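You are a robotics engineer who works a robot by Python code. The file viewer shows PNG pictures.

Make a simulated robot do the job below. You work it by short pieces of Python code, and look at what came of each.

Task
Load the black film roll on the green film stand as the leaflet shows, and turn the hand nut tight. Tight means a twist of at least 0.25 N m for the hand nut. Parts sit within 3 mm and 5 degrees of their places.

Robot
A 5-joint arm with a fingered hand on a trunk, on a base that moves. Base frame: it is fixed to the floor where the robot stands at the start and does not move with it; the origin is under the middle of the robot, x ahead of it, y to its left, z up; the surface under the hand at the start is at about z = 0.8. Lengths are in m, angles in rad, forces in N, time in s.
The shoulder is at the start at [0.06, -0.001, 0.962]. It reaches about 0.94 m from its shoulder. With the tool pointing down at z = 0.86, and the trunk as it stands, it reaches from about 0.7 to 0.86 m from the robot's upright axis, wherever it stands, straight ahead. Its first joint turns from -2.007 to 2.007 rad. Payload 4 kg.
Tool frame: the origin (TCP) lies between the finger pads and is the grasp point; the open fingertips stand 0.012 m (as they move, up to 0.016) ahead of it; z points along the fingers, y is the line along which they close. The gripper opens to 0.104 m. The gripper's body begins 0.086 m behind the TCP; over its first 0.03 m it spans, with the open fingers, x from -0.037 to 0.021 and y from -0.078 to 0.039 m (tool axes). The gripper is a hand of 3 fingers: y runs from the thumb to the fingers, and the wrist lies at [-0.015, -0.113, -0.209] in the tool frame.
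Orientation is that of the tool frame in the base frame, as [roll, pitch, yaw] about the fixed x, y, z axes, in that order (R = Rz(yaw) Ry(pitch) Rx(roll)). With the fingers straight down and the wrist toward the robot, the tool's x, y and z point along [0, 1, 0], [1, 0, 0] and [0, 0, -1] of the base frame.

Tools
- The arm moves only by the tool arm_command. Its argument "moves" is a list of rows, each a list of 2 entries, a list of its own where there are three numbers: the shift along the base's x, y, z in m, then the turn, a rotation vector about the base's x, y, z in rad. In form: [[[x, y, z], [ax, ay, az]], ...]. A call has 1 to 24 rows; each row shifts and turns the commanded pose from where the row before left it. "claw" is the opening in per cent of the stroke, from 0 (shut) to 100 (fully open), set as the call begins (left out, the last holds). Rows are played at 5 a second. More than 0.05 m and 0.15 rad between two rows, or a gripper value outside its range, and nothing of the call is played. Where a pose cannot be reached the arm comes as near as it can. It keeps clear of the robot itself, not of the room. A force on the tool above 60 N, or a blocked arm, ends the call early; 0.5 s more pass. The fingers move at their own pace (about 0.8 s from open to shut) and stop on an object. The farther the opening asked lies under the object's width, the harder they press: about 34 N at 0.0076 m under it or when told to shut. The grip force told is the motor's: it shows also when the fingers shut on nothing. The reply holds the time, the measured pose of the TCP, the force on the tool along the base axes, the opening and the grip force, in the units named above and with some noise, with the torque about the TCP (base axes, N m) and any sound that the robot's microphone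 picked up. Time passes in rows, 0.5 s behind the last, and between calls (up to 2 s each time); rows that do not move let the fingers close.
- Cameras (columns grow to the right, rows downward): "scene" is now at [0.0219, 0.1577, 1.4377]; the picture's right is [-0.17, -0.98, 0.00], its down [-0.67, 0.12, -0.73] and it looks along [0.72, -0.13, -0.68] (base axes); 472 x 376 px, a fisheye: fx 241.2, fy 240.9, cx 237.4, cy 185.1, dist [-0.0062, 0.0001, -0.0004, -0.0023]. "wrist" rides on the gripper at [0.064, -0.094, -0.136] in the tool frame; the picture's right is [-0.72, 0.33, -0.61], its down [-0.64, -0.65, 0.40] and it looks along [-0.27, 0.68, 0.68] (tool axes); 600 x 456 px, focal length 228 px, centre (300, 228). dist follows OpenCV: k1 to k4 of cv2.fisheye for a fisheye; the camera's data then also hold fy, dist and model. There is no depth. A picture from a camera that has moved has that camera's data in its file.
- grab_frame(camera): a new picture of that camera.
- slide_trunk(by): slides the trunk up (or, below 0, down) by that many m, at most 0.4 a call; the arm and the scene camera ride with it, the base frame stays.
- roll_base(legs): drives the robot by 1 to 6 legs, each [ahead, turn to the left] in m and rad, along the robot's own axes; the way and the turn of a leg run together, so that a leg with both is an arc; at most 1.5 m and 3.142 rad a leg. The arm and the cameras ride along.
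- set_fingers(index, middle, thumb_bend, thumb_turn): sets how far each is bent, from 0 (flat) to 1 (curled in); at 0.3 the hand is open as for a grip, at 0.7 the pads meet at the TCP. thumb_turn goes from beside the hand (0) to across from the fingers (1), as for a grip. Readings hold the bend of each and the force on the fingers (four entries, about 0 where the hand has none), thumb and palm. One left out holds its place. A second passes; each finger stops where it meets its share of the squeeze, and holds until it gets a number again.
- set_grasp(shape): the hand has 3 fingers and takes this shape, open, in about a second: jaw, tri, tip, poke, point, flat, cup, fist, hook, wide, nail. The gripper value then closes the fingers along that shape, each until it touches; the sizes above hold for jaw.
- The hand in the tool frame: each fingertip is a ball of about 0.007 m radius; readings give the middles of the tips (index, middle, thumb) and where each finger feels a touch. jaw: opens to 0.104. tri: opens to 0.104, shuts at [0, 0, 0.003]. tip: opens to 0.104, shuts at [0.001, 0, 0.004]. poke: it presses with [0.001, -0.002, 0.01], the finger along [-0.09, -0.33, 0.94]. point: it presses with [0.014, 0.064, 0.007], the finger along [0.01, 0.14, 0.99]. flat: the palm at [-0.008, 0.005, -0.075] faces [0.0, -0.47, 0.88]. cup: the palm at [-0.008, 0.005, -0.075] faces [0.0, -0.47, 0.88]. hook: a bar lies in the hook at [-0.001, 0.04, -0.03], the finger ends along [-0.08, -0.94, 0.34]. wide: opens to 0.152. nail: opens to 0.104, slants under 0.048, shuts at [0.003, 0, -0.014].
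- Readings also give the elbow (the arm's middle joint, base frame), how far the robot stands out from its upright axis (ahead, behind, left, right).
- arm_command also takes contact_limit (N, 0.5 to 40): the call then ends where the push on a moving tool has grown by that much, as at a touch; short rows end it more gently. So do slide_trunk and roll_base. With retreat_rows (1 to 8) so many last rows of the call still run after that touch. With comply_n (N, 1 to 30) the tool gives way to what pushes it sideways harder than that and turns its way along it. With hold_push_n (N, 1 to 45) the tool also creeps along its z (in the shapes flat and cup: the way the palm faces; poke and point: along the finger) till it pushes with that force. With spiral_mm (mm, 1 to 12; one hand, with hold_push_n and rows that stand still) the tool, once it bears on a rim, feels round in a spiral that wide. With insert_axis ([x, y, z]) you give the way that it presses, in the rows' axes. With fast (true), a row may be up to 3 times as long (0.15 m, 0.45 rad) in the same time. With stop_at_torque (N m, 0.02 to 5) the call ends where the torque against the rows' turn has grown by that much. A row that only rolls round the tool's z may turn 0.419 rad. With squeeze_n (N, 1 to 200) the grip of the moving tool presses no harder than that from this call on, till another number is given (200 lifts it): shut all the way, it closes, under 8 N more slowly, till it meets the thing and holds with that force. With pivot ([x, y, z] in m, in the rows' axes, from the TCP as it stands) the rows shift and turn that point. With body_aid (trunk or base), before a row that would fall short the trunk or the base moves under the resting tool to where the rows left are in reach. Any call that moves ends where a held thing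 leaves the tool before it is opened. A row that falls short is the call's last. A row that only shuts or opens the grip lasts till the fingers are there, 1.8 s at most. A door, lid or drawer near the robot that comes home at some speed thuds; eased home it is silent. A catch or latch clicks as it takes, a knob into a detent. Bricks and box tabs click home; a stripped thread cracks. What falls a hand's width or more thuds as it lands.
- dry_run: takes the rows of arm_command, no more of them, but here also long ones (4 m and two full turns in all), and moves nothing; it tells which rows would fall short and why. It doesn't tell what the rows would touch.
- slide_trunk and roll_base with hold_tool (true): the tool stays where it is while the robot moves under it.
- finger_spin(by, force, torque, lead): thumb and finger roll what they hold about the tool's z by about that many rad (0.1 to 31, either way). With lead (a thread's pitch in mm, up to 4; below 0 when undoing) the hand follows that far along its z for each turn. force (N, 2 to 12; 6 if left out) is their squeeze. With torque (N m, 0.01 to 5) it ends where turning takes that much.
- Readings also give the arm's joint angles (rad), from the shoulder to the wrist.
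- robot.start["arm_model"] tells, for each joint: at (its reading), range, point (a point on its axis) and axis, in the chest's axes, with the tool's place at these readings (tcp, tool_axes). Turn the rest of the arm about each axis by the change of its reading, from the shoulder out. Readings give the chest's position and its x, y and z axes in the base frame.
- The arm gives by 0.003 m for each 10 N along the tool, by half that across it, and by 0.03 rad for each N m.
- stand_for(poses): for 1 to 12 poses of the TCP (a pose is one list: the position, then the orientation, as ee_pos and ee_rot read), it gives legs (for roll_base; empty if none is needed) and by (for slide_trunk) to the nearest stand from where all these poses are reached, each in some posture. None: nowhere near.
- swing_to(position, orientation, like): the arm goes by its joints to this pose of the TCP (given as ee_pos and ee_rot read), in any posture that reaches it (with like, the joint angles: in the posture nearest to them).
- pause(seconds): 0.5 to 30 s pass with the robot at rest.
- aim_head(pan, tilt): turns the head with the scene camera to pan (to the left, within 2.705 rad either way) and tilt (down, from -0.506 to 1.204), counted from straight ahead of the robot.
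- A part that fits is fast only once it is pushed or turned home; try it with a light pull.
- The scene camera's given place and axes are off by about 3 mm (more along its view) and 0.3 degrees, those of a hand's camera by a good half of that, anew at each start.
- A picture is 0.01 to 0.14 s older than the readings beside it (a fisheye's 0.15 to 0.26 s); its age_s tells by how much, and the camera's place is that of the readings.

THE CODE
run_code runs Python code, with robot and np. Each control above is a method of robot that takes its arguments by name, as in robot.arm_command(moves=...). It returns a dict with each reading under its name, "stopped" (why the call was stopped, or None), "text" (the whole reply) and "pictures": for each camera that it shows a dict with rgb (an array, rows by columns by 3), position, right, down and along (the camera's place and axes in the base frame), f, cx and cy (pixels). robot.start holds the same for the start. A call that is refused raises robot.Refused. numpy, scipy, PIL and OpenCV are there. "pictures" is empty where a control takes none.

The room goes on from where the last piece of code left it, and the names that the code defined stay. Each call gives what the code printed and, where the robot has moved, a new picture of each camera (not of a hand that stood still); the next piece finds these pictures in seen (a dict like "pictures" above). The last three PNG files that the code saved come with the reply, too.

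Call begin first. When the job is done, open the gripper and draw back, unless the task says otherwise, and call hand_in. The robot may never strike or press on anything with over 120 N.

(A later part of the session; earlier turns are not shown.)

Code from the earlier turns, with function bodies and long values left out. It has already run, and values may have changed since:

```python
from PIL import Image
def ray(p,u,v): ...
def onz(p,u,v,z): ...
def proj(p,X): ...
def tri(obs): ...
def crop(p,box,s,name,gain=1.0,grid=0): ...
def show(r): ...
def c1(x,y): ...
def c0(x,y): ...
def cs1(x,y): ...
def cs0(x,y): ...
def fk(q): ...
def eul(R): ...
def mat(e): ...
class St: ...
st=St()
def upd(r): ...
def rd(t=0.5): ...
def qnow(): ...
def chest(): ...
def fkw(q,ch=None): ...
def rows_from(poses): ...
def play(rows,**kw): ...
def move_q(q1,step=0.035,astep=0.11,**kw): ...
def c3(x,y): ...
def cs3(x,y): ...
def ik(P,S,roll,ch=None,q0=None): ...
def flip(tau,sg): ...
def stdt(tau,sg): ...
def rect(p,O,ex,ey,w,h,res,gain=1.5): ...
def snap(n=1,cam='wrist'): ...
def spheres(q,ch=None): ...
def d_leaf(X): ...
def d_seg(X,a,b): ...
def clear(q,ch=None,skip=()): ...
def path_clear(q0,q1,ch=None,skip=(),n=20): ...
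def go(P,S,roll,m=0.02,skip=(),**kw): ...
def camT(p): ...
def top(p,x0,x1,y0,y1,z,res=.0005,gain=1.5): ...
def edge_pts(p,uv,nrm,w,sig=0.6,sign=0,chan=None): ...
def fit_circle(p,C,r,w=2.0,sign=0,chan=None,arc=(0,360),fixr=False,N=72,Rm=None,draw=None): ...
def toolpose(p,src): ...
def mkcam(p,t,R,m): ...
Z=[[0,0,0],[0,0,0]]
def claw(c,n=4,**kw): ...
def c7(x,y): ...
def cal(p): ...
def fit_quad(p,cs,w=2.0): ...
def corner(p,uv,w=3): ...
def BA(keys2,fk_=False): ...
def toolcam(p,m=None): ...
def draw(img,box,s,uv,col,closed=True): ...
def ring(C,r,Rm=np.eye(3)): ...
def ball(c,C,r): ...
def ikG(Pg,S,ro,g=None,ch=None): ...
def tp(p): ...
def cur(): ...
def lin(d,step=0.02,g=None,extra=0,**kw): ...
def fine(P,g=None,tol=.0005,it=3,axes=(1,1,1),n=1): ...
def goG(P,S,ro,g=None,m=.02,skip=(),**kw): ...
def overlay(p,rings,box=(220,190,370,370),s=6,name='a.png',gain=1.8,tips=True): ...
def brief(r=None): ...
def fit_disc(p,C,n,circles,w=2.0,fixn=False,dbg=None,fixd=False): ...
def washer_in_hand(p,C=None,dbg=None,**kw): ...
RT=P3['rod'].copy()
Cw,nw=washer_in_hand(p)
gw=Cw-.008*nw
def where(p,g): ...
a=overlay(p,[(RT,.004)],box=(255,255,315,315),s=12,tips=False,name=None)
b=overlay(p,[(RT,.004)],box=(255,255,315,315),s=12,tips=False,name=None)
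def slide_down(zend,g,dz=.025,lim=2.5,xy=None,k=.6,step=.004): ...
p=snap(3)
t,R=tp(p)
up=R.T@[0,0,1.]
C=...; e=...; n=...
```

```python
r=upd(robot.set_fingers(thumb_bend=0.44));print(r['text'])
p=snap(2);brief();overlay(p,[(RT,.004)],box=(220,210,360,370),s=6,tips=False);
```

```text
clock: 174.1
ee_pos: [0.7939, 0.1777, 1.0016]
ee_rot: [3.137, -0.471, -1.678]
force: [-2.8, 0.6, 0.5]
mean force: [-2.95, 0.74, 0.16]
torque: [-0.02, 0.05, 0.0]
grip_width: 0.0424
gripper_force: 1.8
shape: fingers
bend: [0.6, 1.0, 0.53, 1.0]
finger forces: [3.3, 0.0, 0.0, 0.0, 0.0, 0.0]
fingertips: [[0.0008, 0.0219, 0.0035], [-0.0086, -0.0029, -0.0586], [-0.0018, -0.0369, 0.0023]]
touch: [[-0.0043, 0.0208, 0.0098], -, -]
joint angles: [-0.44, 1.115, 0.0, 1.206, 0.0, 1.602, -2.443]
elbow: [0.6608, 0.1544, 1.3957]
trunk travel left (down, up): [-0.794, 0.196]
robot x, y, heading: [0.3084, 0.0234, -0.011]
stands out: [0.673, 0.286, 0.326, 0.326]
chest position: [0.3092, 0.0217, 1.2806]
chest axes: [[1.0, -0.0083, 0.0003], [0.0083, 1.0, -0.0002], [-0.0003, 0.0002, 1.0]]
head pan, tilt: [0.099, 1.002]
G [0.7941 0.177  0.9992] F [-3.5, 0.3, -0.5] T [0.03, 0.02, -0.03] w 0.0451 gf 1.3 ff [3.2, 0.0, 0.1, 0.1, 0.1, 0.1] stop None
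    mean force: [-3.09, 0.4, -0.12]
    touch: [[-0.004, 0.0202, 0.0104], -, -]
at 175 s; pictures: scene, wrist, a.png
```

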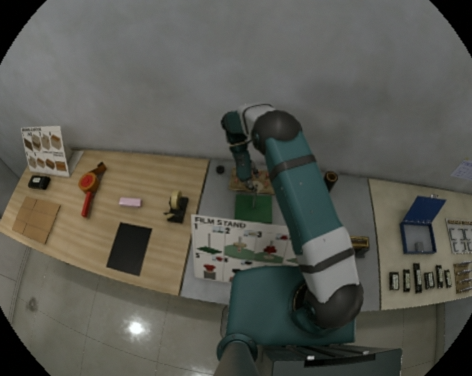

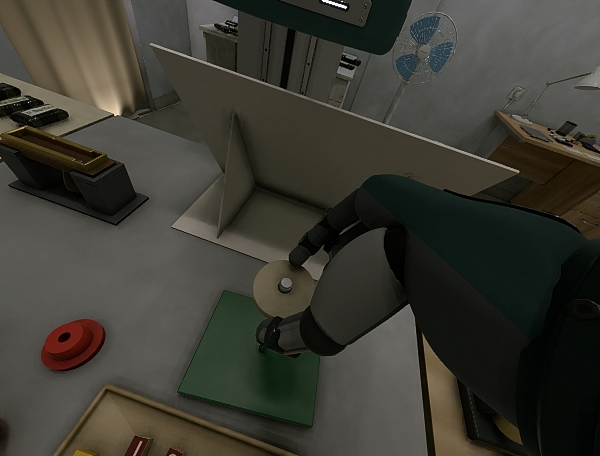

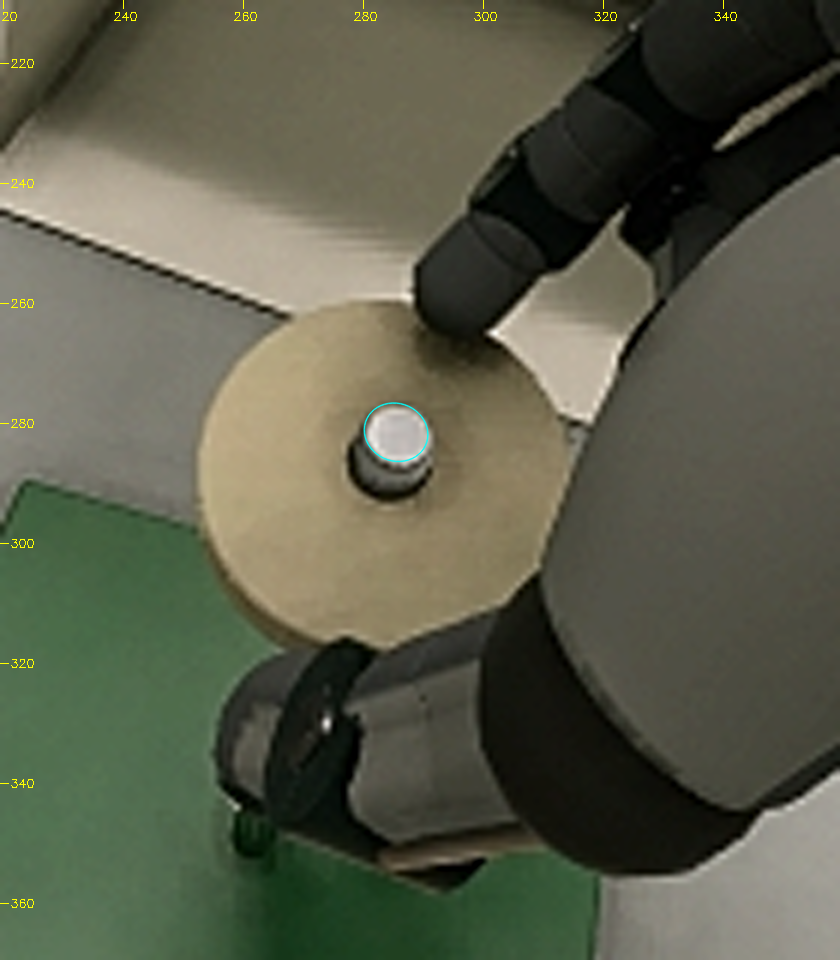

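```python
p=snap(3);t,R=tp(p);up=R.T@[0,0,1.]
C=R.T@(np.array([*RT[:2],.988])-t)
for i in range(2): C,n,e,dr=fit_disc(p,C,up,[(.024,0,[(15,50),(95,235)],dict(chan=[-1,0,1])),(.0053,0,[(180,350)],dict(sign=1))],w=3,dbg='a.png')
print(t+R@C,R@n,e,[t+R@x for x in p['tips']])
gi=np.array([-.004,.021,.0102])
t0_,R0_,_=fkw(qnow());Pc=t0_+R0_@gi;S_=qnow()[1:4].sum();print(Pc)
for dS in (.1,.15,.2,.25):
    q,ok=ikG(Pc,S_+dS,qnow()[4],gi);t1,R1,_=fkw(q);print(dS,ok,q,t1+R1@[0,-.036,.003],t1+R1@[0,.0219,.0035],clear(q,skip=('roll','table')))
```

```text
[0.7967 0.1775 0.9928] [ 0.0409 -0.0907  0.995 ] 0.08029037816670082 [array([0.7722, 0.1792, 0.9996]), array([0.8011, 0.2128, 1.0506]), array([0.8344, 0.1765, 0.9984])]
[0.7736 0.1807 0.9922]
0.1 True [-0.44    1.2079  1.071   1.7441 -2.443 ] [0.8308 0.1745 0.9953] [0.7734 0.1806 1.    ] {'leaf': (0.115, 'h10'), 'wall': (0.049, 'fore'), 'rod': (0.037, 'h10')}
0.15 True [-0.44    1.2574  0.9987  1.8168 -2.443 ] [0.8309 0.1745 0.9928] [0.7737 0.1807 1.    ] {'leaf': (0.117, 'h10'), 'wall': (0.042, 'fore'), 'rod': (0.036, 'h10')}
0.2 True [-0.44    1.3096  0.922   1.8914 -2.443 ] [0.8308 0.1745 0.9904] [0.7741 0.1809 1.    ] {'leaf': (0.118, 'h10'), 'wall': (0.035, 'fore'), 'rod': (0.035, 'h10')}
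0.25 True [-0.44    1.3651  0.8392  1.9686 -2.443 ] [0.8307 0.1745 0.9879] [0.7745 0.1811 1.    ] {'leaf': (0.12, 'h10'), 'wall': (0.028, 'fore'), 'rod': (0.034, 'h10')}
at 175 s; pictures: scene, wrist, a.png
```

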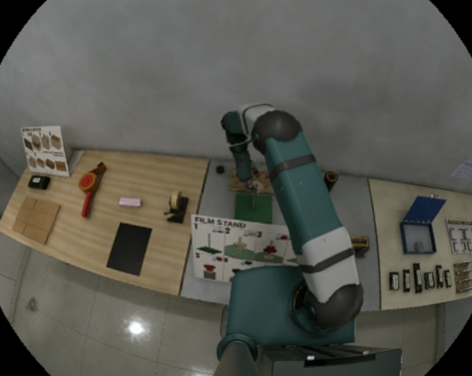

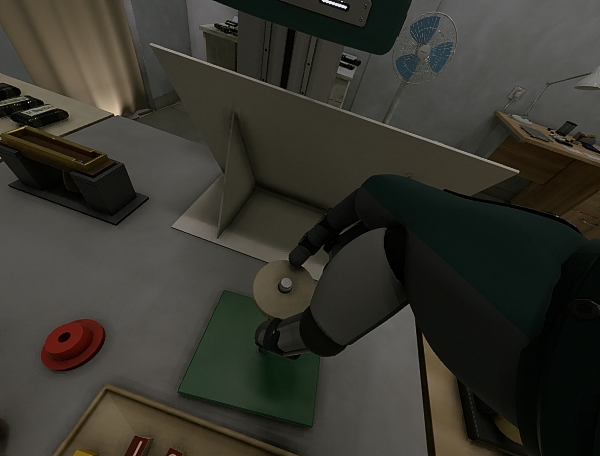

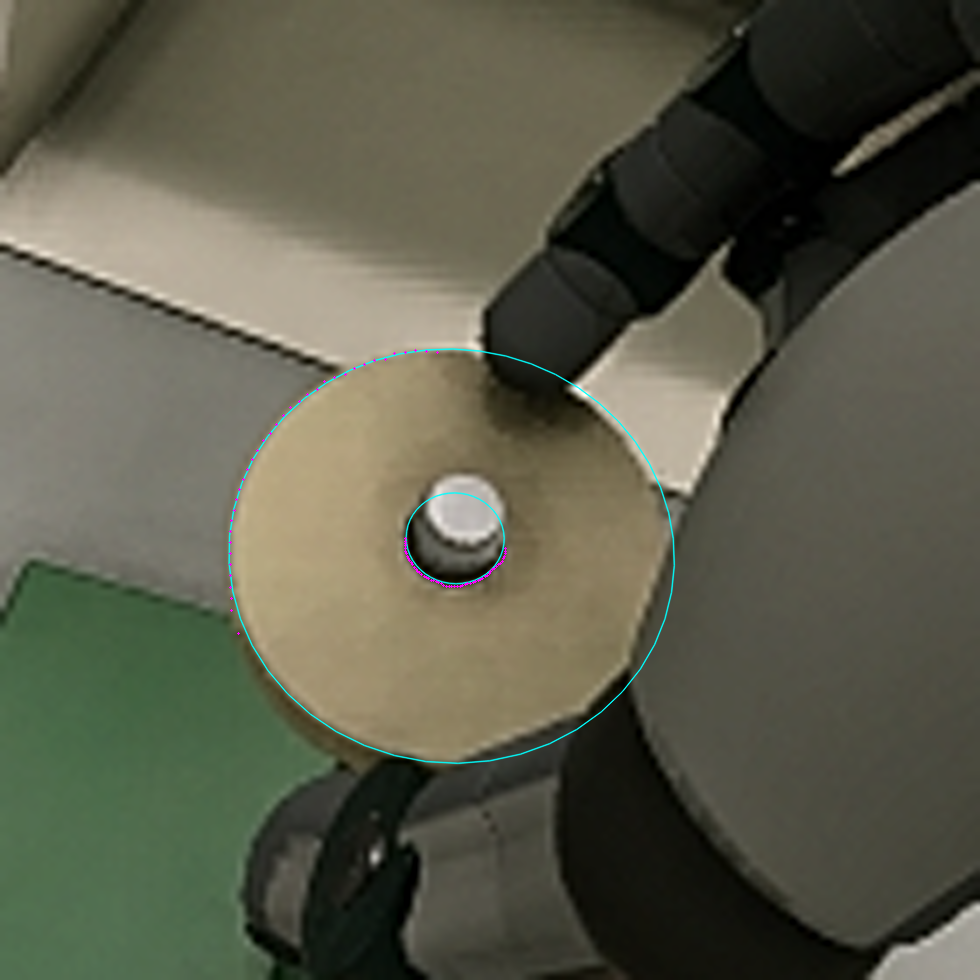

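```python
def pitch(dS,g,d=(0,0,0),n=12,dro=0,**kw):
    q0=qnow();S=q0[1:4].sum();p0,R0,_=fkw(q0);P0=p0+R0@g;poses=[(p0,R0)]
    for s_ in np.linspace(0,1,n+1)[1:]:
        q,ok=ikG(P0+np.array(d)*min(1,2*s_),S+dS*s_,q0[4]+dro*s_,g);assert ok,q
        poses.append(fkw(q)[:2])
    return play(rows_from(poses),**kw)
r=pitch(.2,gi,d=(0,0,-.001),n=20);brief()
p=snap(2);t,R=tp(p);print([t+R@x for x in p['tips']]);brief()
overlay(p,[(RT,.004)],box=(220,210,360,370),s=6,tips=False);
```

```text
G [0.7954 0.1767 0.9955] F [-4.3, 1.1, 0.1] T [0.0, 0.0, -0.01] w 0.0465 gf 1.6 ff [3.3, 0.0, 0.1, 0.1, 0.1, 0.1] stop None
    touch: [[-0.0046, 0.0209, 0.0098], -, -]
[array([0.7736, 0.1784, 0.9998]), array([0.8109, 0.2159, 1.0416]), array([0.8345, 0.1751, 0.9875])]
G [0.7951 0.1767 0.9954] F [-3.4, 1.6, 0.3] T [0.01, 0.01, -0.01] w 0.0465 gf 0.8 ff [3.1, 0.1, 0.0, 0.1, 0.0, 0.0] stop None
    mean force: [-2.89, 0.55, -0.16]
    touch: [[-0.0037, 0.021, 0.0097], -, -]
at 180 s; pictures: scene, wrist, a.png
```

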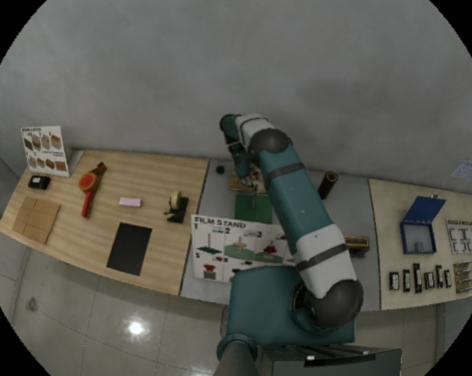

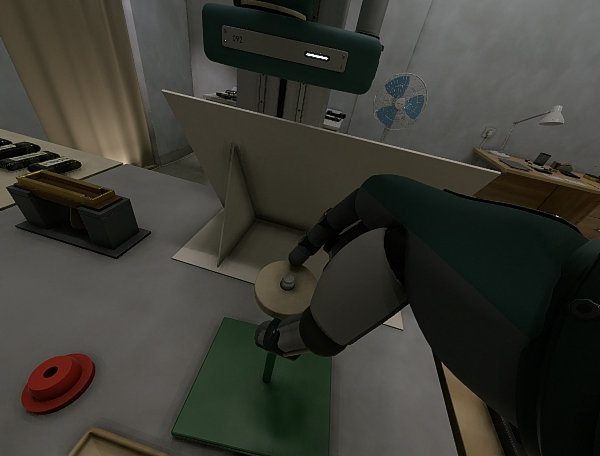

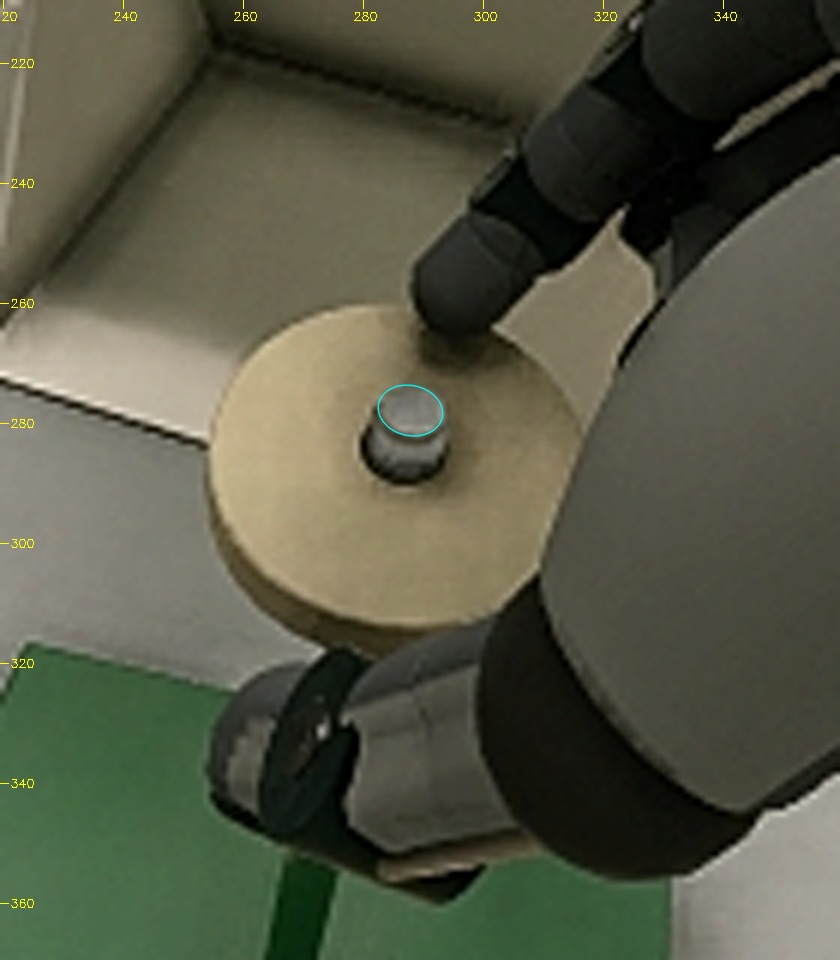

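```python
r=upd(robot.arm_command(moves=[Z],squeeze_n=4));brief()
r=upd(robot.set_fingers(thumb_bend=0.62));brief();print(r['fingertips'],r['bend'])
rd(1.5);p=snap(2);t,R=tp(p);print([t+R@x for x in p['tips']]);brief()
overlay(p,[(RT,.004)],box=(220,210,360,370),s=6,tips=False);
```

```text
G [0.7953 0.1767 0.9953] F [-2.2, 0.0, 0.0] T [0.02, 0.03, -0.03] w 0.0465 gf 1.0 ff [2.5, 0.1, 0.0, 0.0, 0.1, 0.0] stop None
    mean force: [-2.62, 0.51, -0.11]
    touch: [[-0.0049, 0.0198, 0.0107], -, -]
G [0.7965 0.1769 0.9958] F [0.1, 0.1, 0.5] T [0.0, -0.01, 0.02] w 0.0363 gf 2.4 ff [2.4, 0.0, 0.0, 0.1, 2.3, 0.0] stop None
    mean force: [-1.77, 0.41, 0.22]
    touch: [[-0.0051, 0.0228, 0.0113], -, [-0.0025, -0.0236, 0.006]]
[[-0.0001, 0.0221, 0.0043], [-0.0086, -0.0029, -0.0586], [-0.0017, -0.0307, 0.0042]] [0.58, 1.0, 0.56, 1.0]
[array([0.7745, 0.1793, 0.999 ]), array([0.8122, 0.2164, 1.0421]), array([0.8237, 0.1747, 0.9901])]
G [0.7966 0.177  0.9956] F [0.7, 0.0, 0.6] T [0.01, -0.02, 0.0] w 0.036 gf 2.2 ff [2.4, 0.1, 0.1, 0.0, 2.9, 0.0] stop None
    mean force: [0.38, -0.19, 0.5]
    touch: [[-0.0047, 0.023, 0.0109], -, [-0.0023, -0.0224, 0.0059]]
at 184 s; pictures: scene, wrist, a.png
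```

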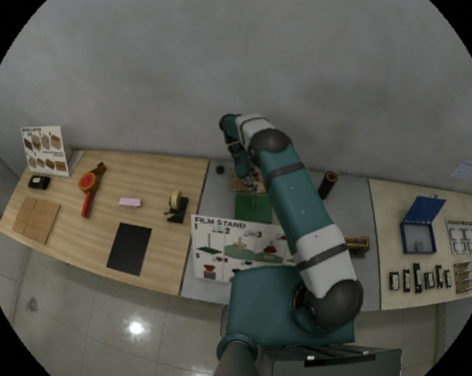

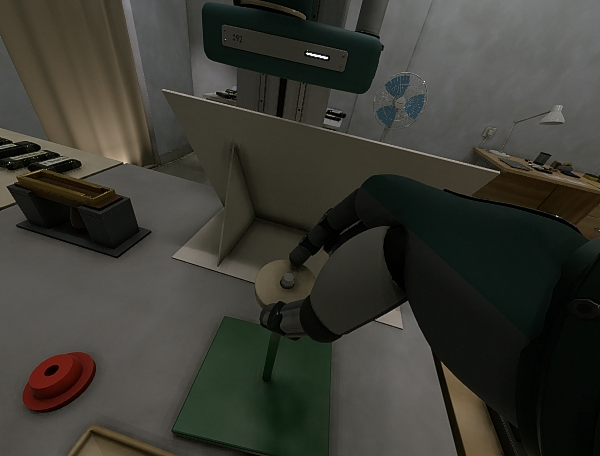

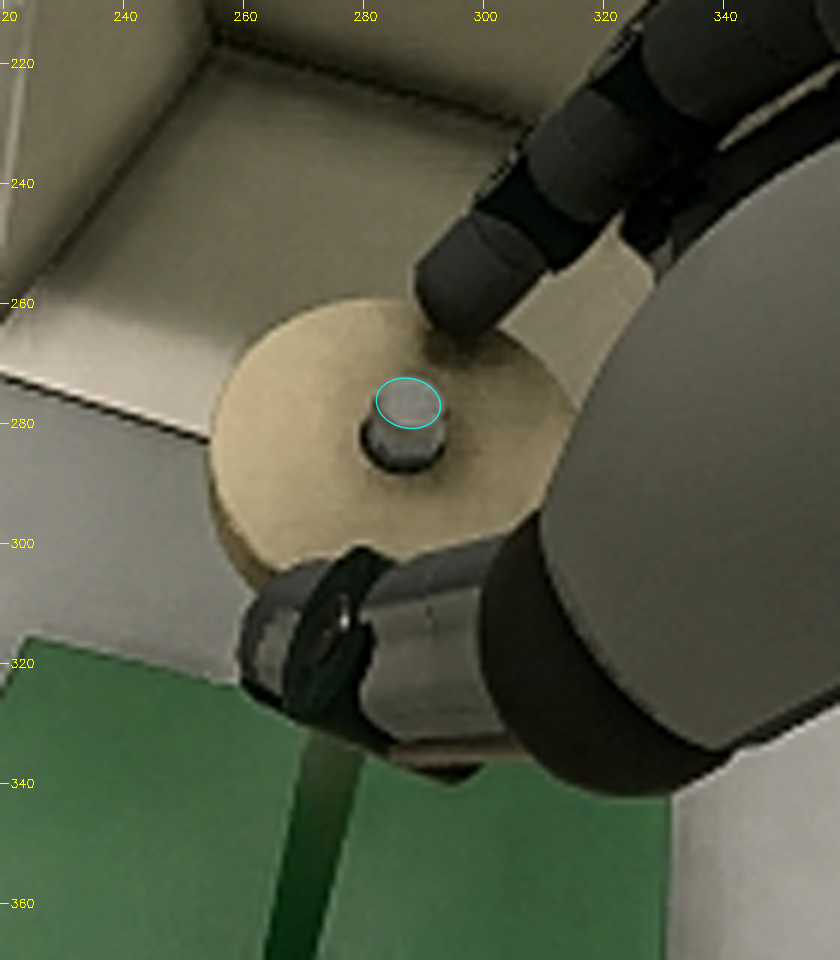

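```python
r=upd(robot.set_fingers(index=0.48));brief();print(r['fingertips'],r['bend'])
p=snap(2);t,R=tp(p);print([t+R@x for x in p['tips']]);brief()
a=overlay(p,[(RT,.004)],box=(220,210,360,370),s=5,tips=False,name=None)
if st.r['finger forces'][4]>1:
    gt=p['tips'][2].copy()
    r=pitch(-.2,gt,n=20);brief()
    p=snap(2);t,R=tp(p);print([t+R@x for x in p['tips']]);brief()
b=overlay(p,[(RT,.004)],box=(220,210,360,370),s=5,tips=False,name=None)
Image.fromarray(np.hstack([a,b])).save('a.png')
```

```text
G [0.7965 0.177  0.9958] F [0.3, 0.6, -0.8] T [0.02, 0.0, -0.02] w 0.0454 gf 0.0 ff [0.0, 0.0, 0.0, 0.0, 0.6, 0.1] stop None
    mean force: [0.51, 0.03, 0.02]
    touch: [-, -, [-0.0022, -0.0229, 0.0062]]
[[-0.0021, 0.0311, 0.0043], [-0.0086, -0.0029, -0.0586], [-0.0013, -0.03, 0.0046]] [0.51, 1.0, 0.57, 1.0]
[array([0.7625, 0.1827, 1.0015]), array([0.8121, 0.2164, 1.0422]), array([0.8253, 0.174 , 0.9892])]
G [0.7965 0.177  0.9958] F [1.1, 0.8, 0.2] T [0.0, 0.0, 0.02] w 0.0492 gf 0.2 ff [0.0, 0.0, 0.0, 0.0, 0.6, 0.1] stop None
    mean force: [0.51, -0.36, 0.06]
    touch: [-, -, [-0.0025, -0.0224, 0.0063]]
at 185 s; pictures: scene, wrist, a.png
```

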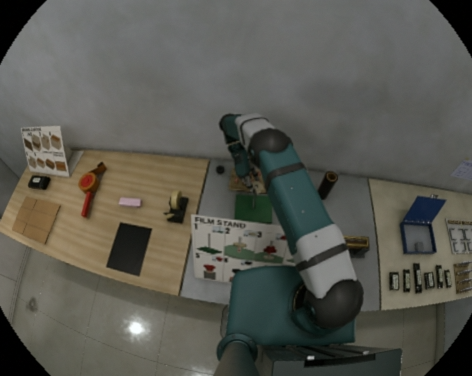

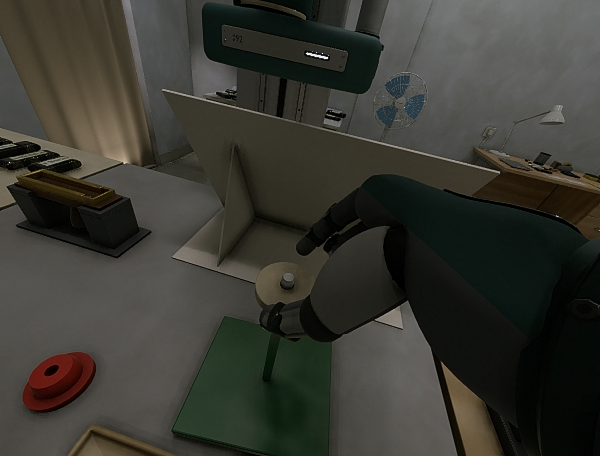

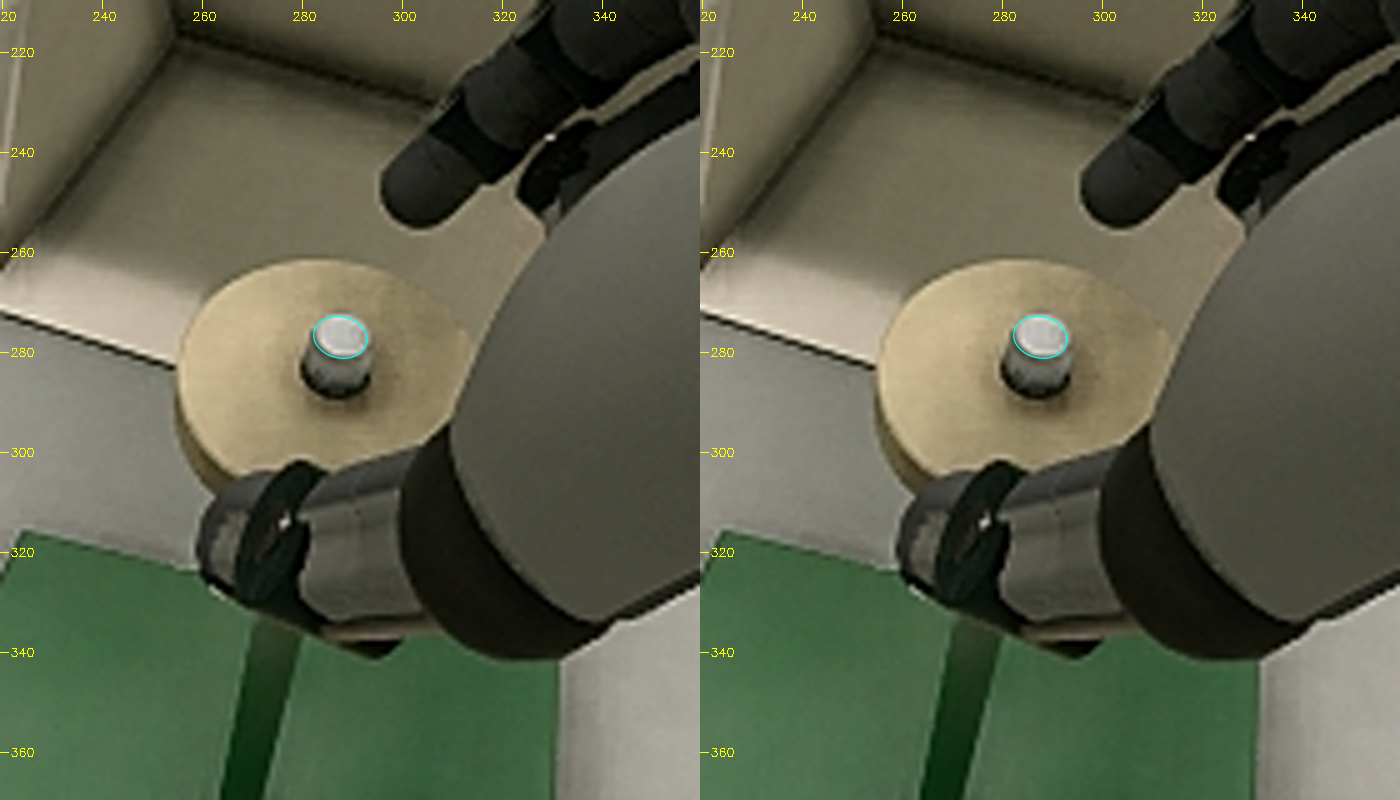

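```python
r=upd(robot.set_fingers(thumb_bend=0.62));brief();print(r['fingertips'],r['bend'])
p=snap(1);brief()
a=overlay(p,[(RT,.004)],box=(220,210,360,370),s=5,tips=False,name=None)
if st.r['finger forces'][4]>1:
    gt=np.array([-.002,-.0226,.006])
    r=pitch(-.24,gt,n=20,d=(-.0005,0,0));brief()
    p=snap(2);t,R=tp(p);print([t+R@x for x in p['tips']]);brief()
b=overlay(p,[(RT,.004)],box=(220,210,360,370),s=5,tips=False,name=None)
Image.fromarray(np.hstack([a,b])).save('a.png')
```

```text
G [0.7972 0.1772 0.9959] F [2.7, 0.3, 0.6] T [-0.01, -0.06, 0.02] w 0.048 gf 0.8 ff [0.1, 0.0, 0.0, 0.0, 2.6, 0.1] stop None
    mean force: [2.11, 0.05, 0.55]
    touch: [-, -, [-0.0012, -0.0219, 0.0059]]
[[-0.0017, 0.0346, 0.003], [-0.0086, -0.0029, -0.0586], [0.0002, -0.0276, 0.0037]] [0.48, 1.0, 0.59, 1.0]
G [0.7972 0.1772 0.9959] F [2.0, -0.9, 0.3] T [-0.02, -0.01, 0.0] w 0.0481 gf 1.5 ff [0.0, 0.0, 0.1, 0.0, 2.6, 0.0] stop None
    mean force: [2.73, -0.28, 0.34]
    touch: [-, -, [-0.001, -0.0218, 0.0057]]
G [0.7953 0.1764 0.9903] F [2.2, 0.0, 1.4] T [0.0, -0.03, -0.02] w 0.0483 gf 1.8 ff [0.0, 0.1, 0.0, 0.0, 2.7, 0.1] stop None
    touch: [-, -, [-0.0008, -0.0228, 0.0074]]
[array([0.7609, 0.1818, 0.9891]), array([0.8002, 0.2108, 1.0426]), array([0.8238, 0.1718, 0.9901])]
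G [0.7952 0.1764 0.9903] F [3.7, 0.4, 1.0] T [-0.01, -0.03, -0.03] w 0.0483 gf 1.5 ff [0.0, 0.0, 0.0, 0.1, 2.8, 0.1] stop None
    mean force: [3.01, -0.17, 0.28]
    touch: [-, -, [-0.0002, -0.0231, 0.0072]]
at 192 s; pictures: scene, wrist, a.png
```

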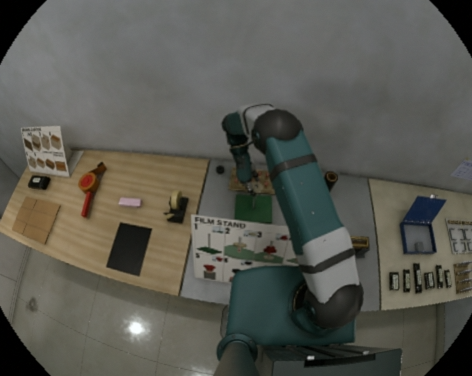

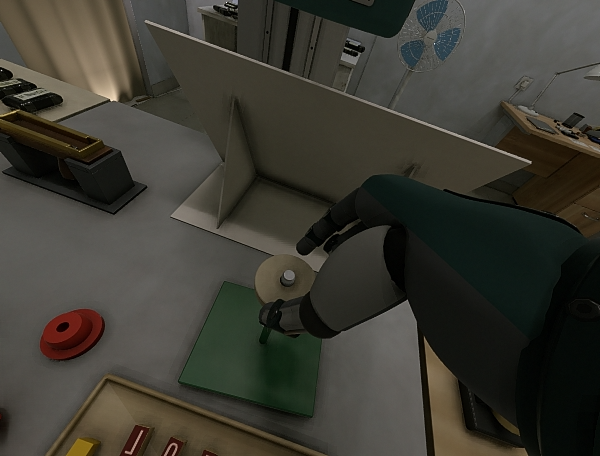

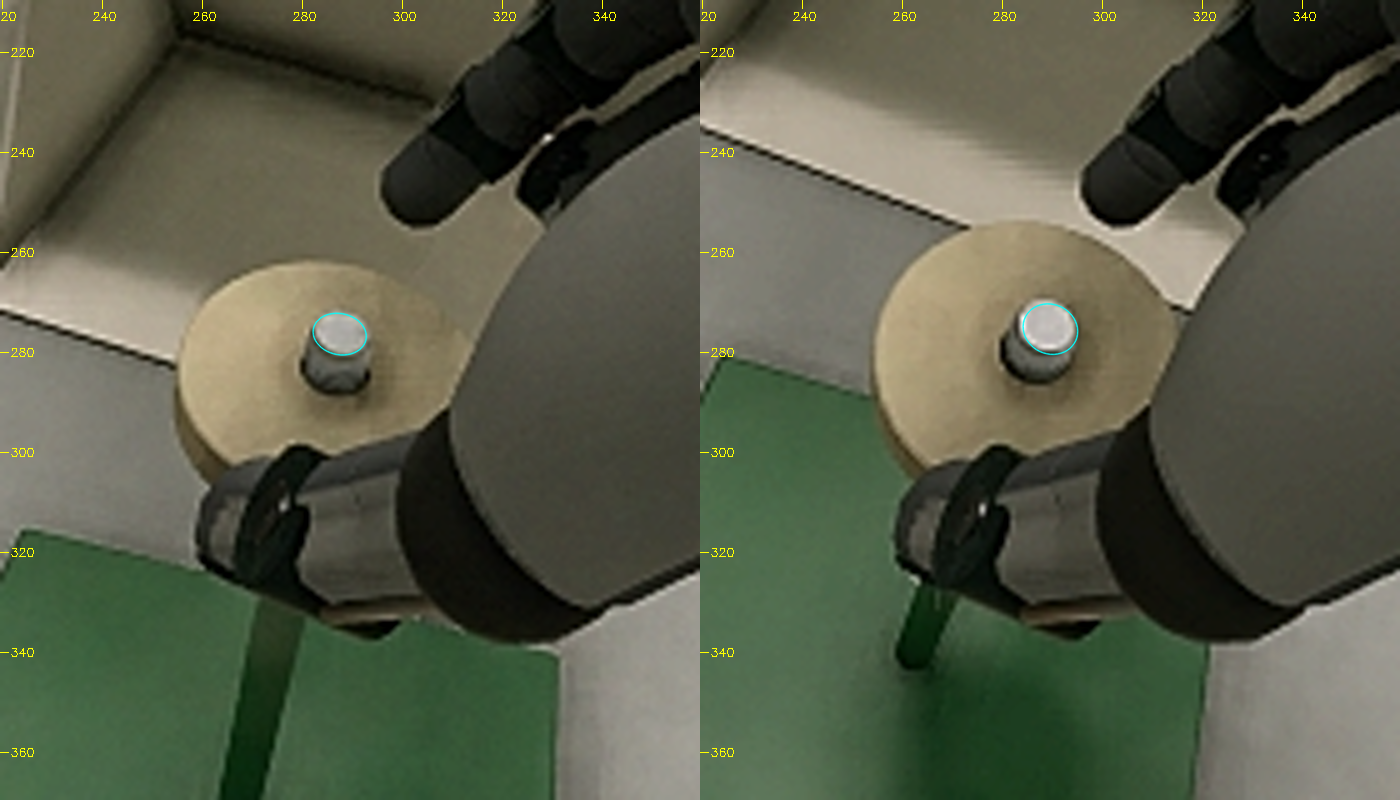

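```python
t,R=tp(p);up=R.T@[0,0,1.]
C=R.T@(np.array([*RT[:2],.987])-t);n=R.T@np.array([-.1,0,1])
WC2=[(.024,0,[(10,52),(75,205)],dict(chan=[-1,0,1])),(.0055,0,[(170,330)],dict(sign=1))]
for i in range(2): C,n,e,dr=fit_disc(p,C,n,WC2,w=2.5,dbg='a.png')
nn=R@n;print(t+R@C,nn,e,dr)
# along the hole ray, the point on the rod axis
c=cal(p);u,v=proj(toolcam(p),C)[0];o,d=ray(c,u,v);print([ (o+d*(z-o[2])/d[2]).round(4) for z in (.984,.987,.990)])
```

```text
[0.7944 0.1764 0.9879] [-0.057  -0.0257  0.998 ] 0.05812268677600509 0.02327697747883445
[array([0.7923, 0.1765, 0.984 ]), array([0.794 , 0.1764, 0.987 ]), array([0.7956, 0.1763, 0.99  ])]
at 192 s; pictures: a.png
```

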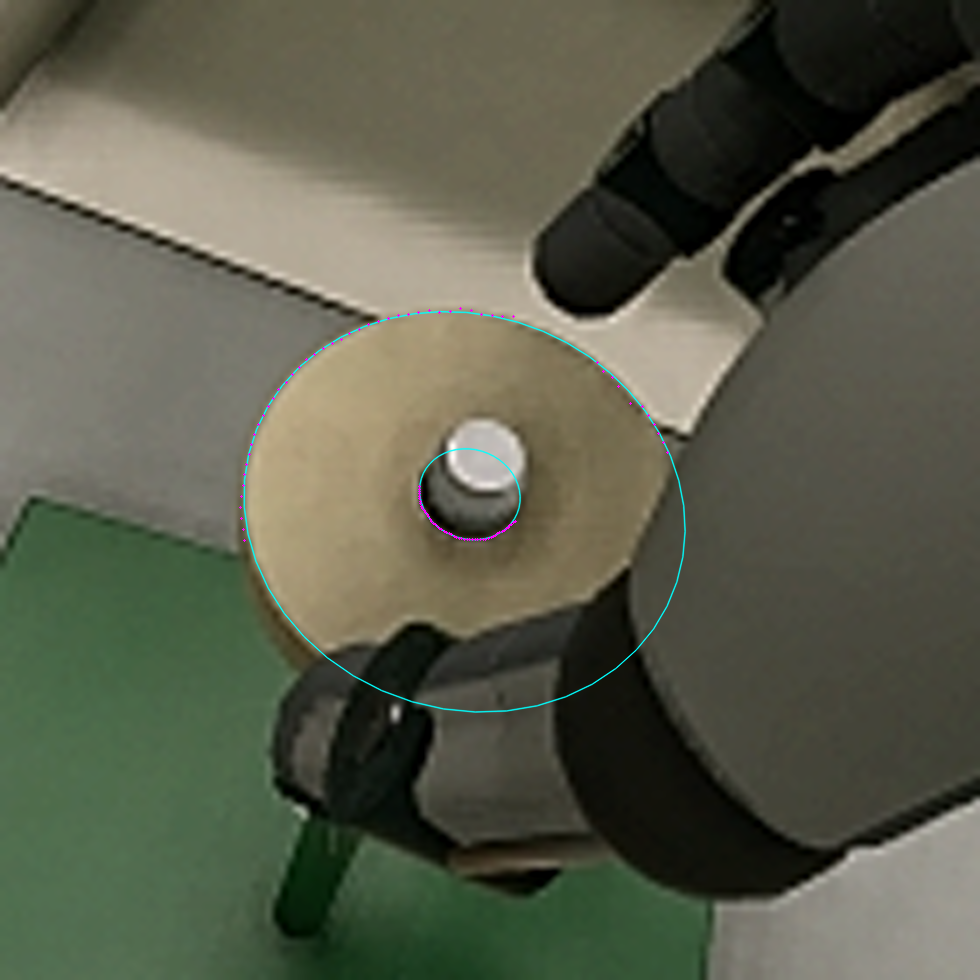

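```python
gt=np.array([-.0005,-.023,.0072])
r=pitch(-.11,gt,n=12,d=(0,0,-.001));brief()
p=snap(2);t,R=tp(p);print([t+R@x for x in p['tips']])
for i in range(2): C,n,e,dr=fit_disc(p,C,R.T@nn,WC2,w=2.5)
print('washer',t+R@C,R@n)
a=overlay(p,[(RT,.004)],box=(220,210,360,370),s=5,tips=False,name=None)
r=upd(robot.set_fingers(index=0.62));brief()
p=snap(2);t,R=tp(p);print([t+R@x for x in p['tips']]);brief()
b=overlay(p,[(RT,.004)],box=(220,210,360,370),s=5,tips=False,name=None)
Image.fromarray(np.hstack([a,b])).save('a.png')
```

```text
G [0.7949 0.1782 0.988 ] F [2.7, 0.2, 0.3] T [0.05, -0.04, 0.01] w 0.0484 gf 0.7 ff [0.0, 0.0, 0.1, 0.0, 2.5, 0.1] stop None
    touch: [-, -, [-0.0006, -0.023, 0.008]]
[array([0.7618, 0.1828, 0.9835]), array([0.7954, 0.2091, 1.042 ]), array([0.8243, 0.1728, 0.9901])]
washer [0.7951 0.1768 0.9875] [-0.0085 -0.0259  0.9996]
G [0.7963 0.1774 0.9878] F [1.4, -0.1, 0.1] T [0.0, -0.04, 0.01] w 0.0434 gf 1.0 ff [0.2, 0.1, 0.0, 0.0, 2.1, 0.0] stop None
    mean force: [2.19, -0.13, 0.4]
    touch: [[0.0026, 0.0233, 0.0054], -, [-0.001, -0.022, 0.0073]]
[array([0.7667, 0.1764, 0.9847]), array([0.7954, 0.2093, 1.0419]), array([0.8237, 0.1745, 0.9896])]
G [0.7958 0.1773 0.9876] F [1.2, 0.6, -0.4] T [-0.03, 0.02, -0.03] w 0.0429 gf 1.6 ff [0.9, 0.0, 0.1, 0.0, 2.2, 0.0] stop None
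    mean force: [2.06, 0.03, 0.06]
    touch: [[0.0036, 0.0244, 0.0048], -, [-0.0018, -0.0233, 0.0079]]
at 196 s; pictures: scene, wrist, a.png
```

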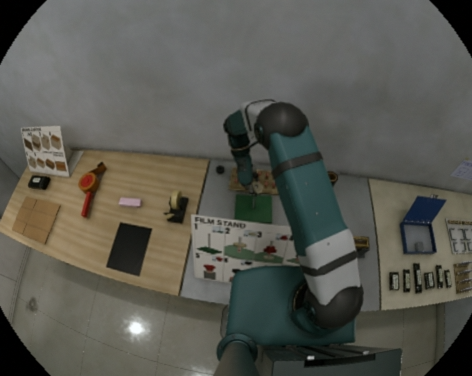

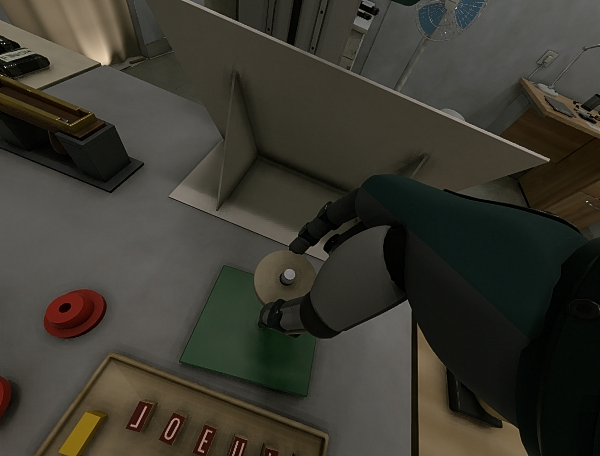

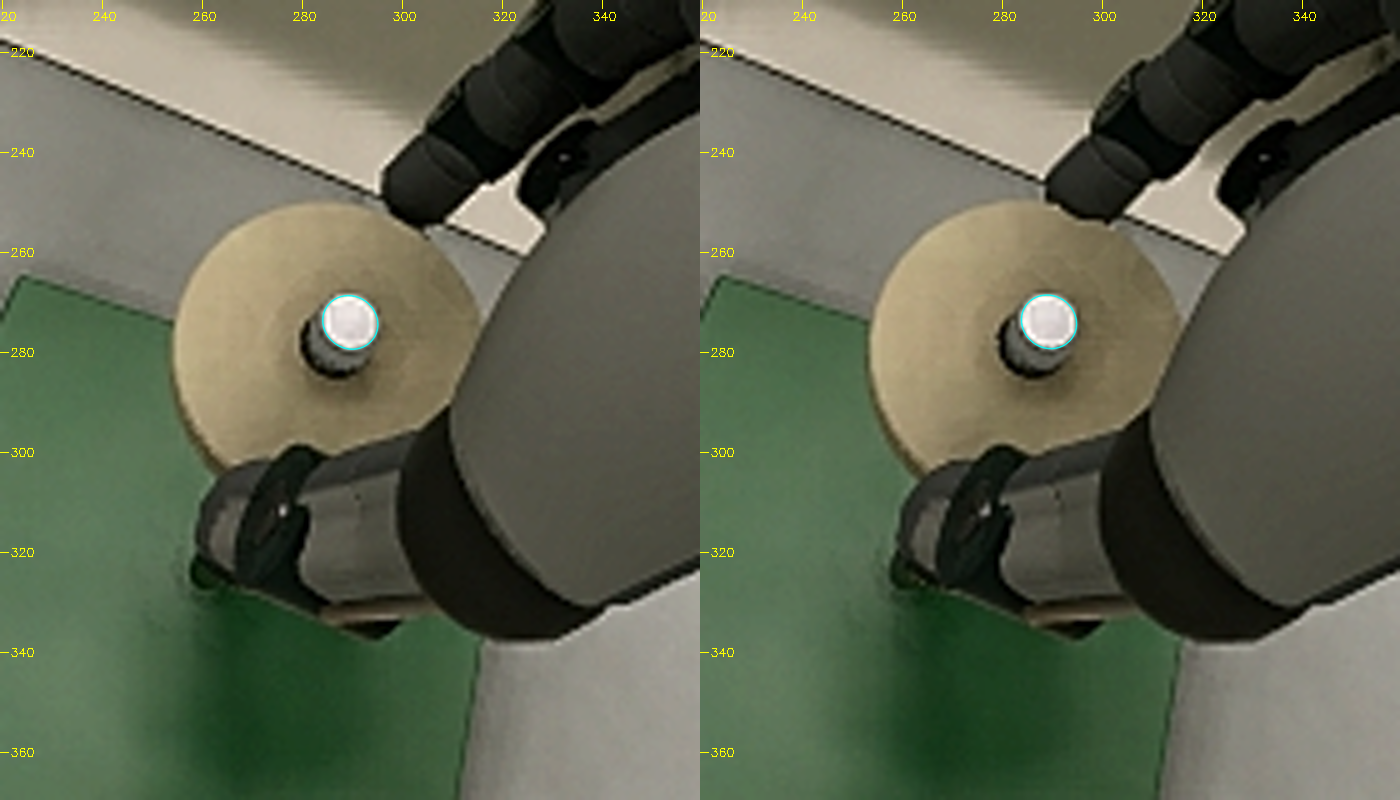

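```python
rd(1.5);p=snap(2);brief();t,R=tp(p);print('up in tool',R.T@[0,0,1.])
gw=R.T@(np.array([*RT[:2],.9795])-t)
q0=qnow()
for z in (.93,.88,.85,.815):
    q,ok=ikG([*RT[:2],z],q0[1:4].sum(),q0[4],gw);t1,R1,_=fkw(q);print(z,ok,q,'rodtop in tool',R1.T@(RT-t1),clear(q,skip=('roll',)))
p=slide_down(.945,gw,dz=.018,lim=3);brief()
overlay(p,[(RT,.004)],box=(220,140,400,380),s=4,tips=False);
```

```text
G [0.7958 0.1772 0.9876] F [2.2, 0.6, 0.2] T [0.02, -0.03, -0.03] w 0.0428 gf 1.1 ff [0.8, 0.1, 0.0, 0.0, 2.1, 0.0] stop None
    mean force: [1.58, 0.51, 0.03]
    touch: [[0.0033, 0.0243, 0.0045], -, [-0.0023, -0.0233, 0.0079]]
up in tool [ 0.3794 -0.1229 -0.917 ]
0.93 True [-0.4412  1.1337  1.315   1.3253 -2.445 ] rodtop in tool [ 0.0229 -0.0071 -0.0509] {'leaf': (0.135, 'h5'), 'wall': (0.09, 'fore'), 'table': (0.141, 'h10'), 'rod': (0.011, 'h4')}
0.88 True [-0.4412  1.2534  1.2377  1.2828 -2.445 ] rodtop in tool [ 0.0419 -0.0132 -0.0967] {'leaf': (0.16, 'h5'), 'wall': (0.09, 'fore'), 'table': (0.091, 'h10'), 'rod': (0.007, 'h4')}
0.85 True [-0.4412  1.3304  1.1776  1.2659 -2.445 ] rodtop in tool [ 0.0533 -0.0169 -0.1242] {'leaf': (0.146, 'fore'), 'wall': (0.09, 'fore'), 'table': (0.061, 'h10'), 'rod': (0.007, 'h4')}
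0.815 True [-0.4412  1.4262  1.092   1.2557 -2.445 ] rodtop in tool [ 0.0665 -0.0212 -0.1563] {'leaf': (0.126, 'fore'), 'wall': (0.09, 'fore'), 'table': (0.026, 'h10'), 'rod': (0.007, 'h4')}
[0.7954 0.177  0.9795] F [2.13, 0.68, 0.57] ff [0.6, 0.0, 0.0, 0.0, 2.1, 0.1] w 0.0428
[0.7947 0.1768 0.9615] F [2.33, 0.44, 1.0] ff [0.4, 0.0, 0.0, 0.1, 2.7, 0.0] w 0.0427
[0.796  0.1766 0.9452] F [0.08, -0.03, 0.01] ff [0.7, 0.1, 0.0, 0.1, 0.1, 0.0] w 0.039
G [0.7963 0.1772 0.9536] F [0.1, 0.5, 0.3] T [0.02, -0.01, -0.02] w 0.039 gf 0.1 ff [0.7, 0.1, 0.0, 0.1, 0.1, 0.0] stop None
    mean force: [0.08, -0.03, 0.01]
    touch: [[0.0038, 0.0222, 0.0063], -, -]
at 203 s; pictures: scene, wrist, a.png
```

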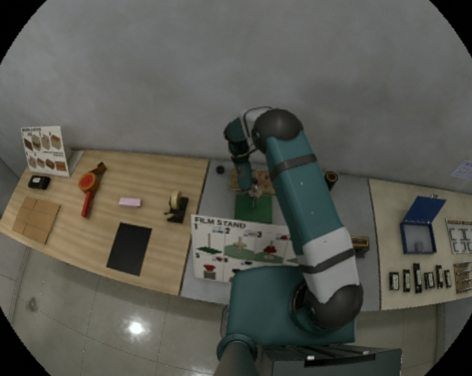

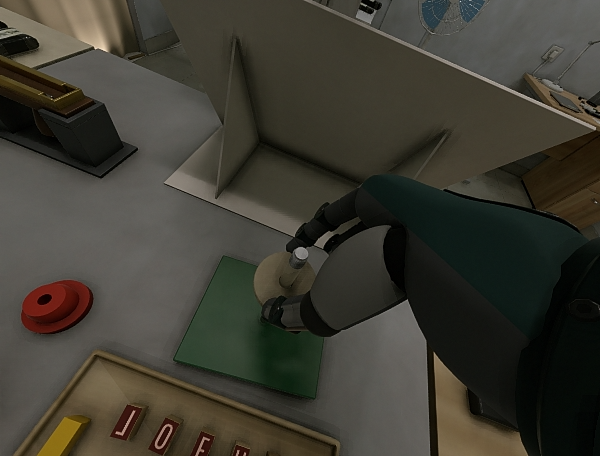

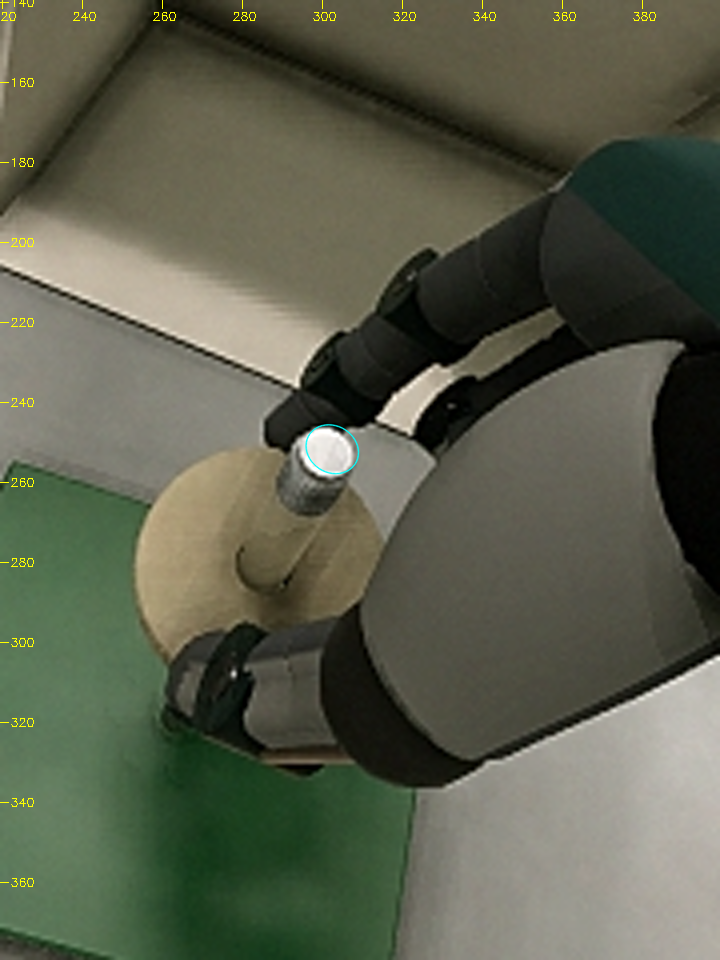

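```python
r=upd(robot.set_fingers(index=0.7));brief();print(r['fingertips'],r['bend'])
if r['finger forces'][0]>1:
    r=upd(robot.set_fingers(thumb_bend=0.46));brief();print(r['fingertips'],r['bend'])
p=snap(2);brief();t,R=tp(p);print([t+R@x for x in p['tips']])
C=R.T@(np.array([*RT[:2],.948])-t);n=R.T@[0,0,1.]
WC3=[(.024,0,[(10,45),(95,235)],dict(chan=[-1,0,1]))]
for i in range(2): C,n,e,dr=fit_disc(p,C,n,WC3,w=3,dbg='a.png')
print('washer',t+R@C,R@n)
```

```text
G [0.7962 0.1772 0.9536] F [-1.9, -0.4, 0.3] T [0.0, -0.01, -0.03] w 0.0377 gf 0.4 ff [1.6, 0.1, 0.0, 0.0, 0.0, 0.0] stop None
    mean force: [-1.09, 0.0, -0.09]
    touch: [[0.0053, 0.0223, 0.0053], -, -]
[[0.0073, 0.0277, 0.0067], [-0.0086, -0.0029, -0.0586], [-0.0003, -0.0254, 0.0044]] [0.53, 1.0, 0.61, 1.0]
G [0.7963 0.1772 0.9536] F [-2.3, -1.6, -0.4] T [-0.01, 0.02, -0.01] w 0.0473 gf 0.9 ff [1.6, 0.0, 0.1, 0.0, 0.1, 0.0] stop None
    mean force: [-1.63, -0.01, 0.03]
    touch: [[0.0042, 0.0218, 0.0059], -, -]
[[0.0073, 0.0277, 0.0067], [-0.0086, -0.0029, -0.0586], [-0.0001, -0.0341, 0.0041]] [0.53, 1.0, 0.55, 1.0]
G [0.7963 0.1772 0.9536] F [-1.0, -0.6, 0.5] T [0.01, -0.01, 0.01] w 0.0487 gf 1.3 ff [1.7, 0.0, 0.1, 0.0, 0.0, 0.0] stop None
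    mean force: [-1.55, 0.28, -0.16]
    touch: [[0.0047, 0.0216, 0.0065], -, -]
[array([0.7681, 0.172 , 0.95  ]), array([0.796 , 0.2088, 1.0077]), array([0.8316, 0.174 , 0.9567])]
washer [0.7985 0.1769 0.9528] [0.1534 0.0759 0.9852]
at 205 s; pictures: scene, wrist, a.png
```

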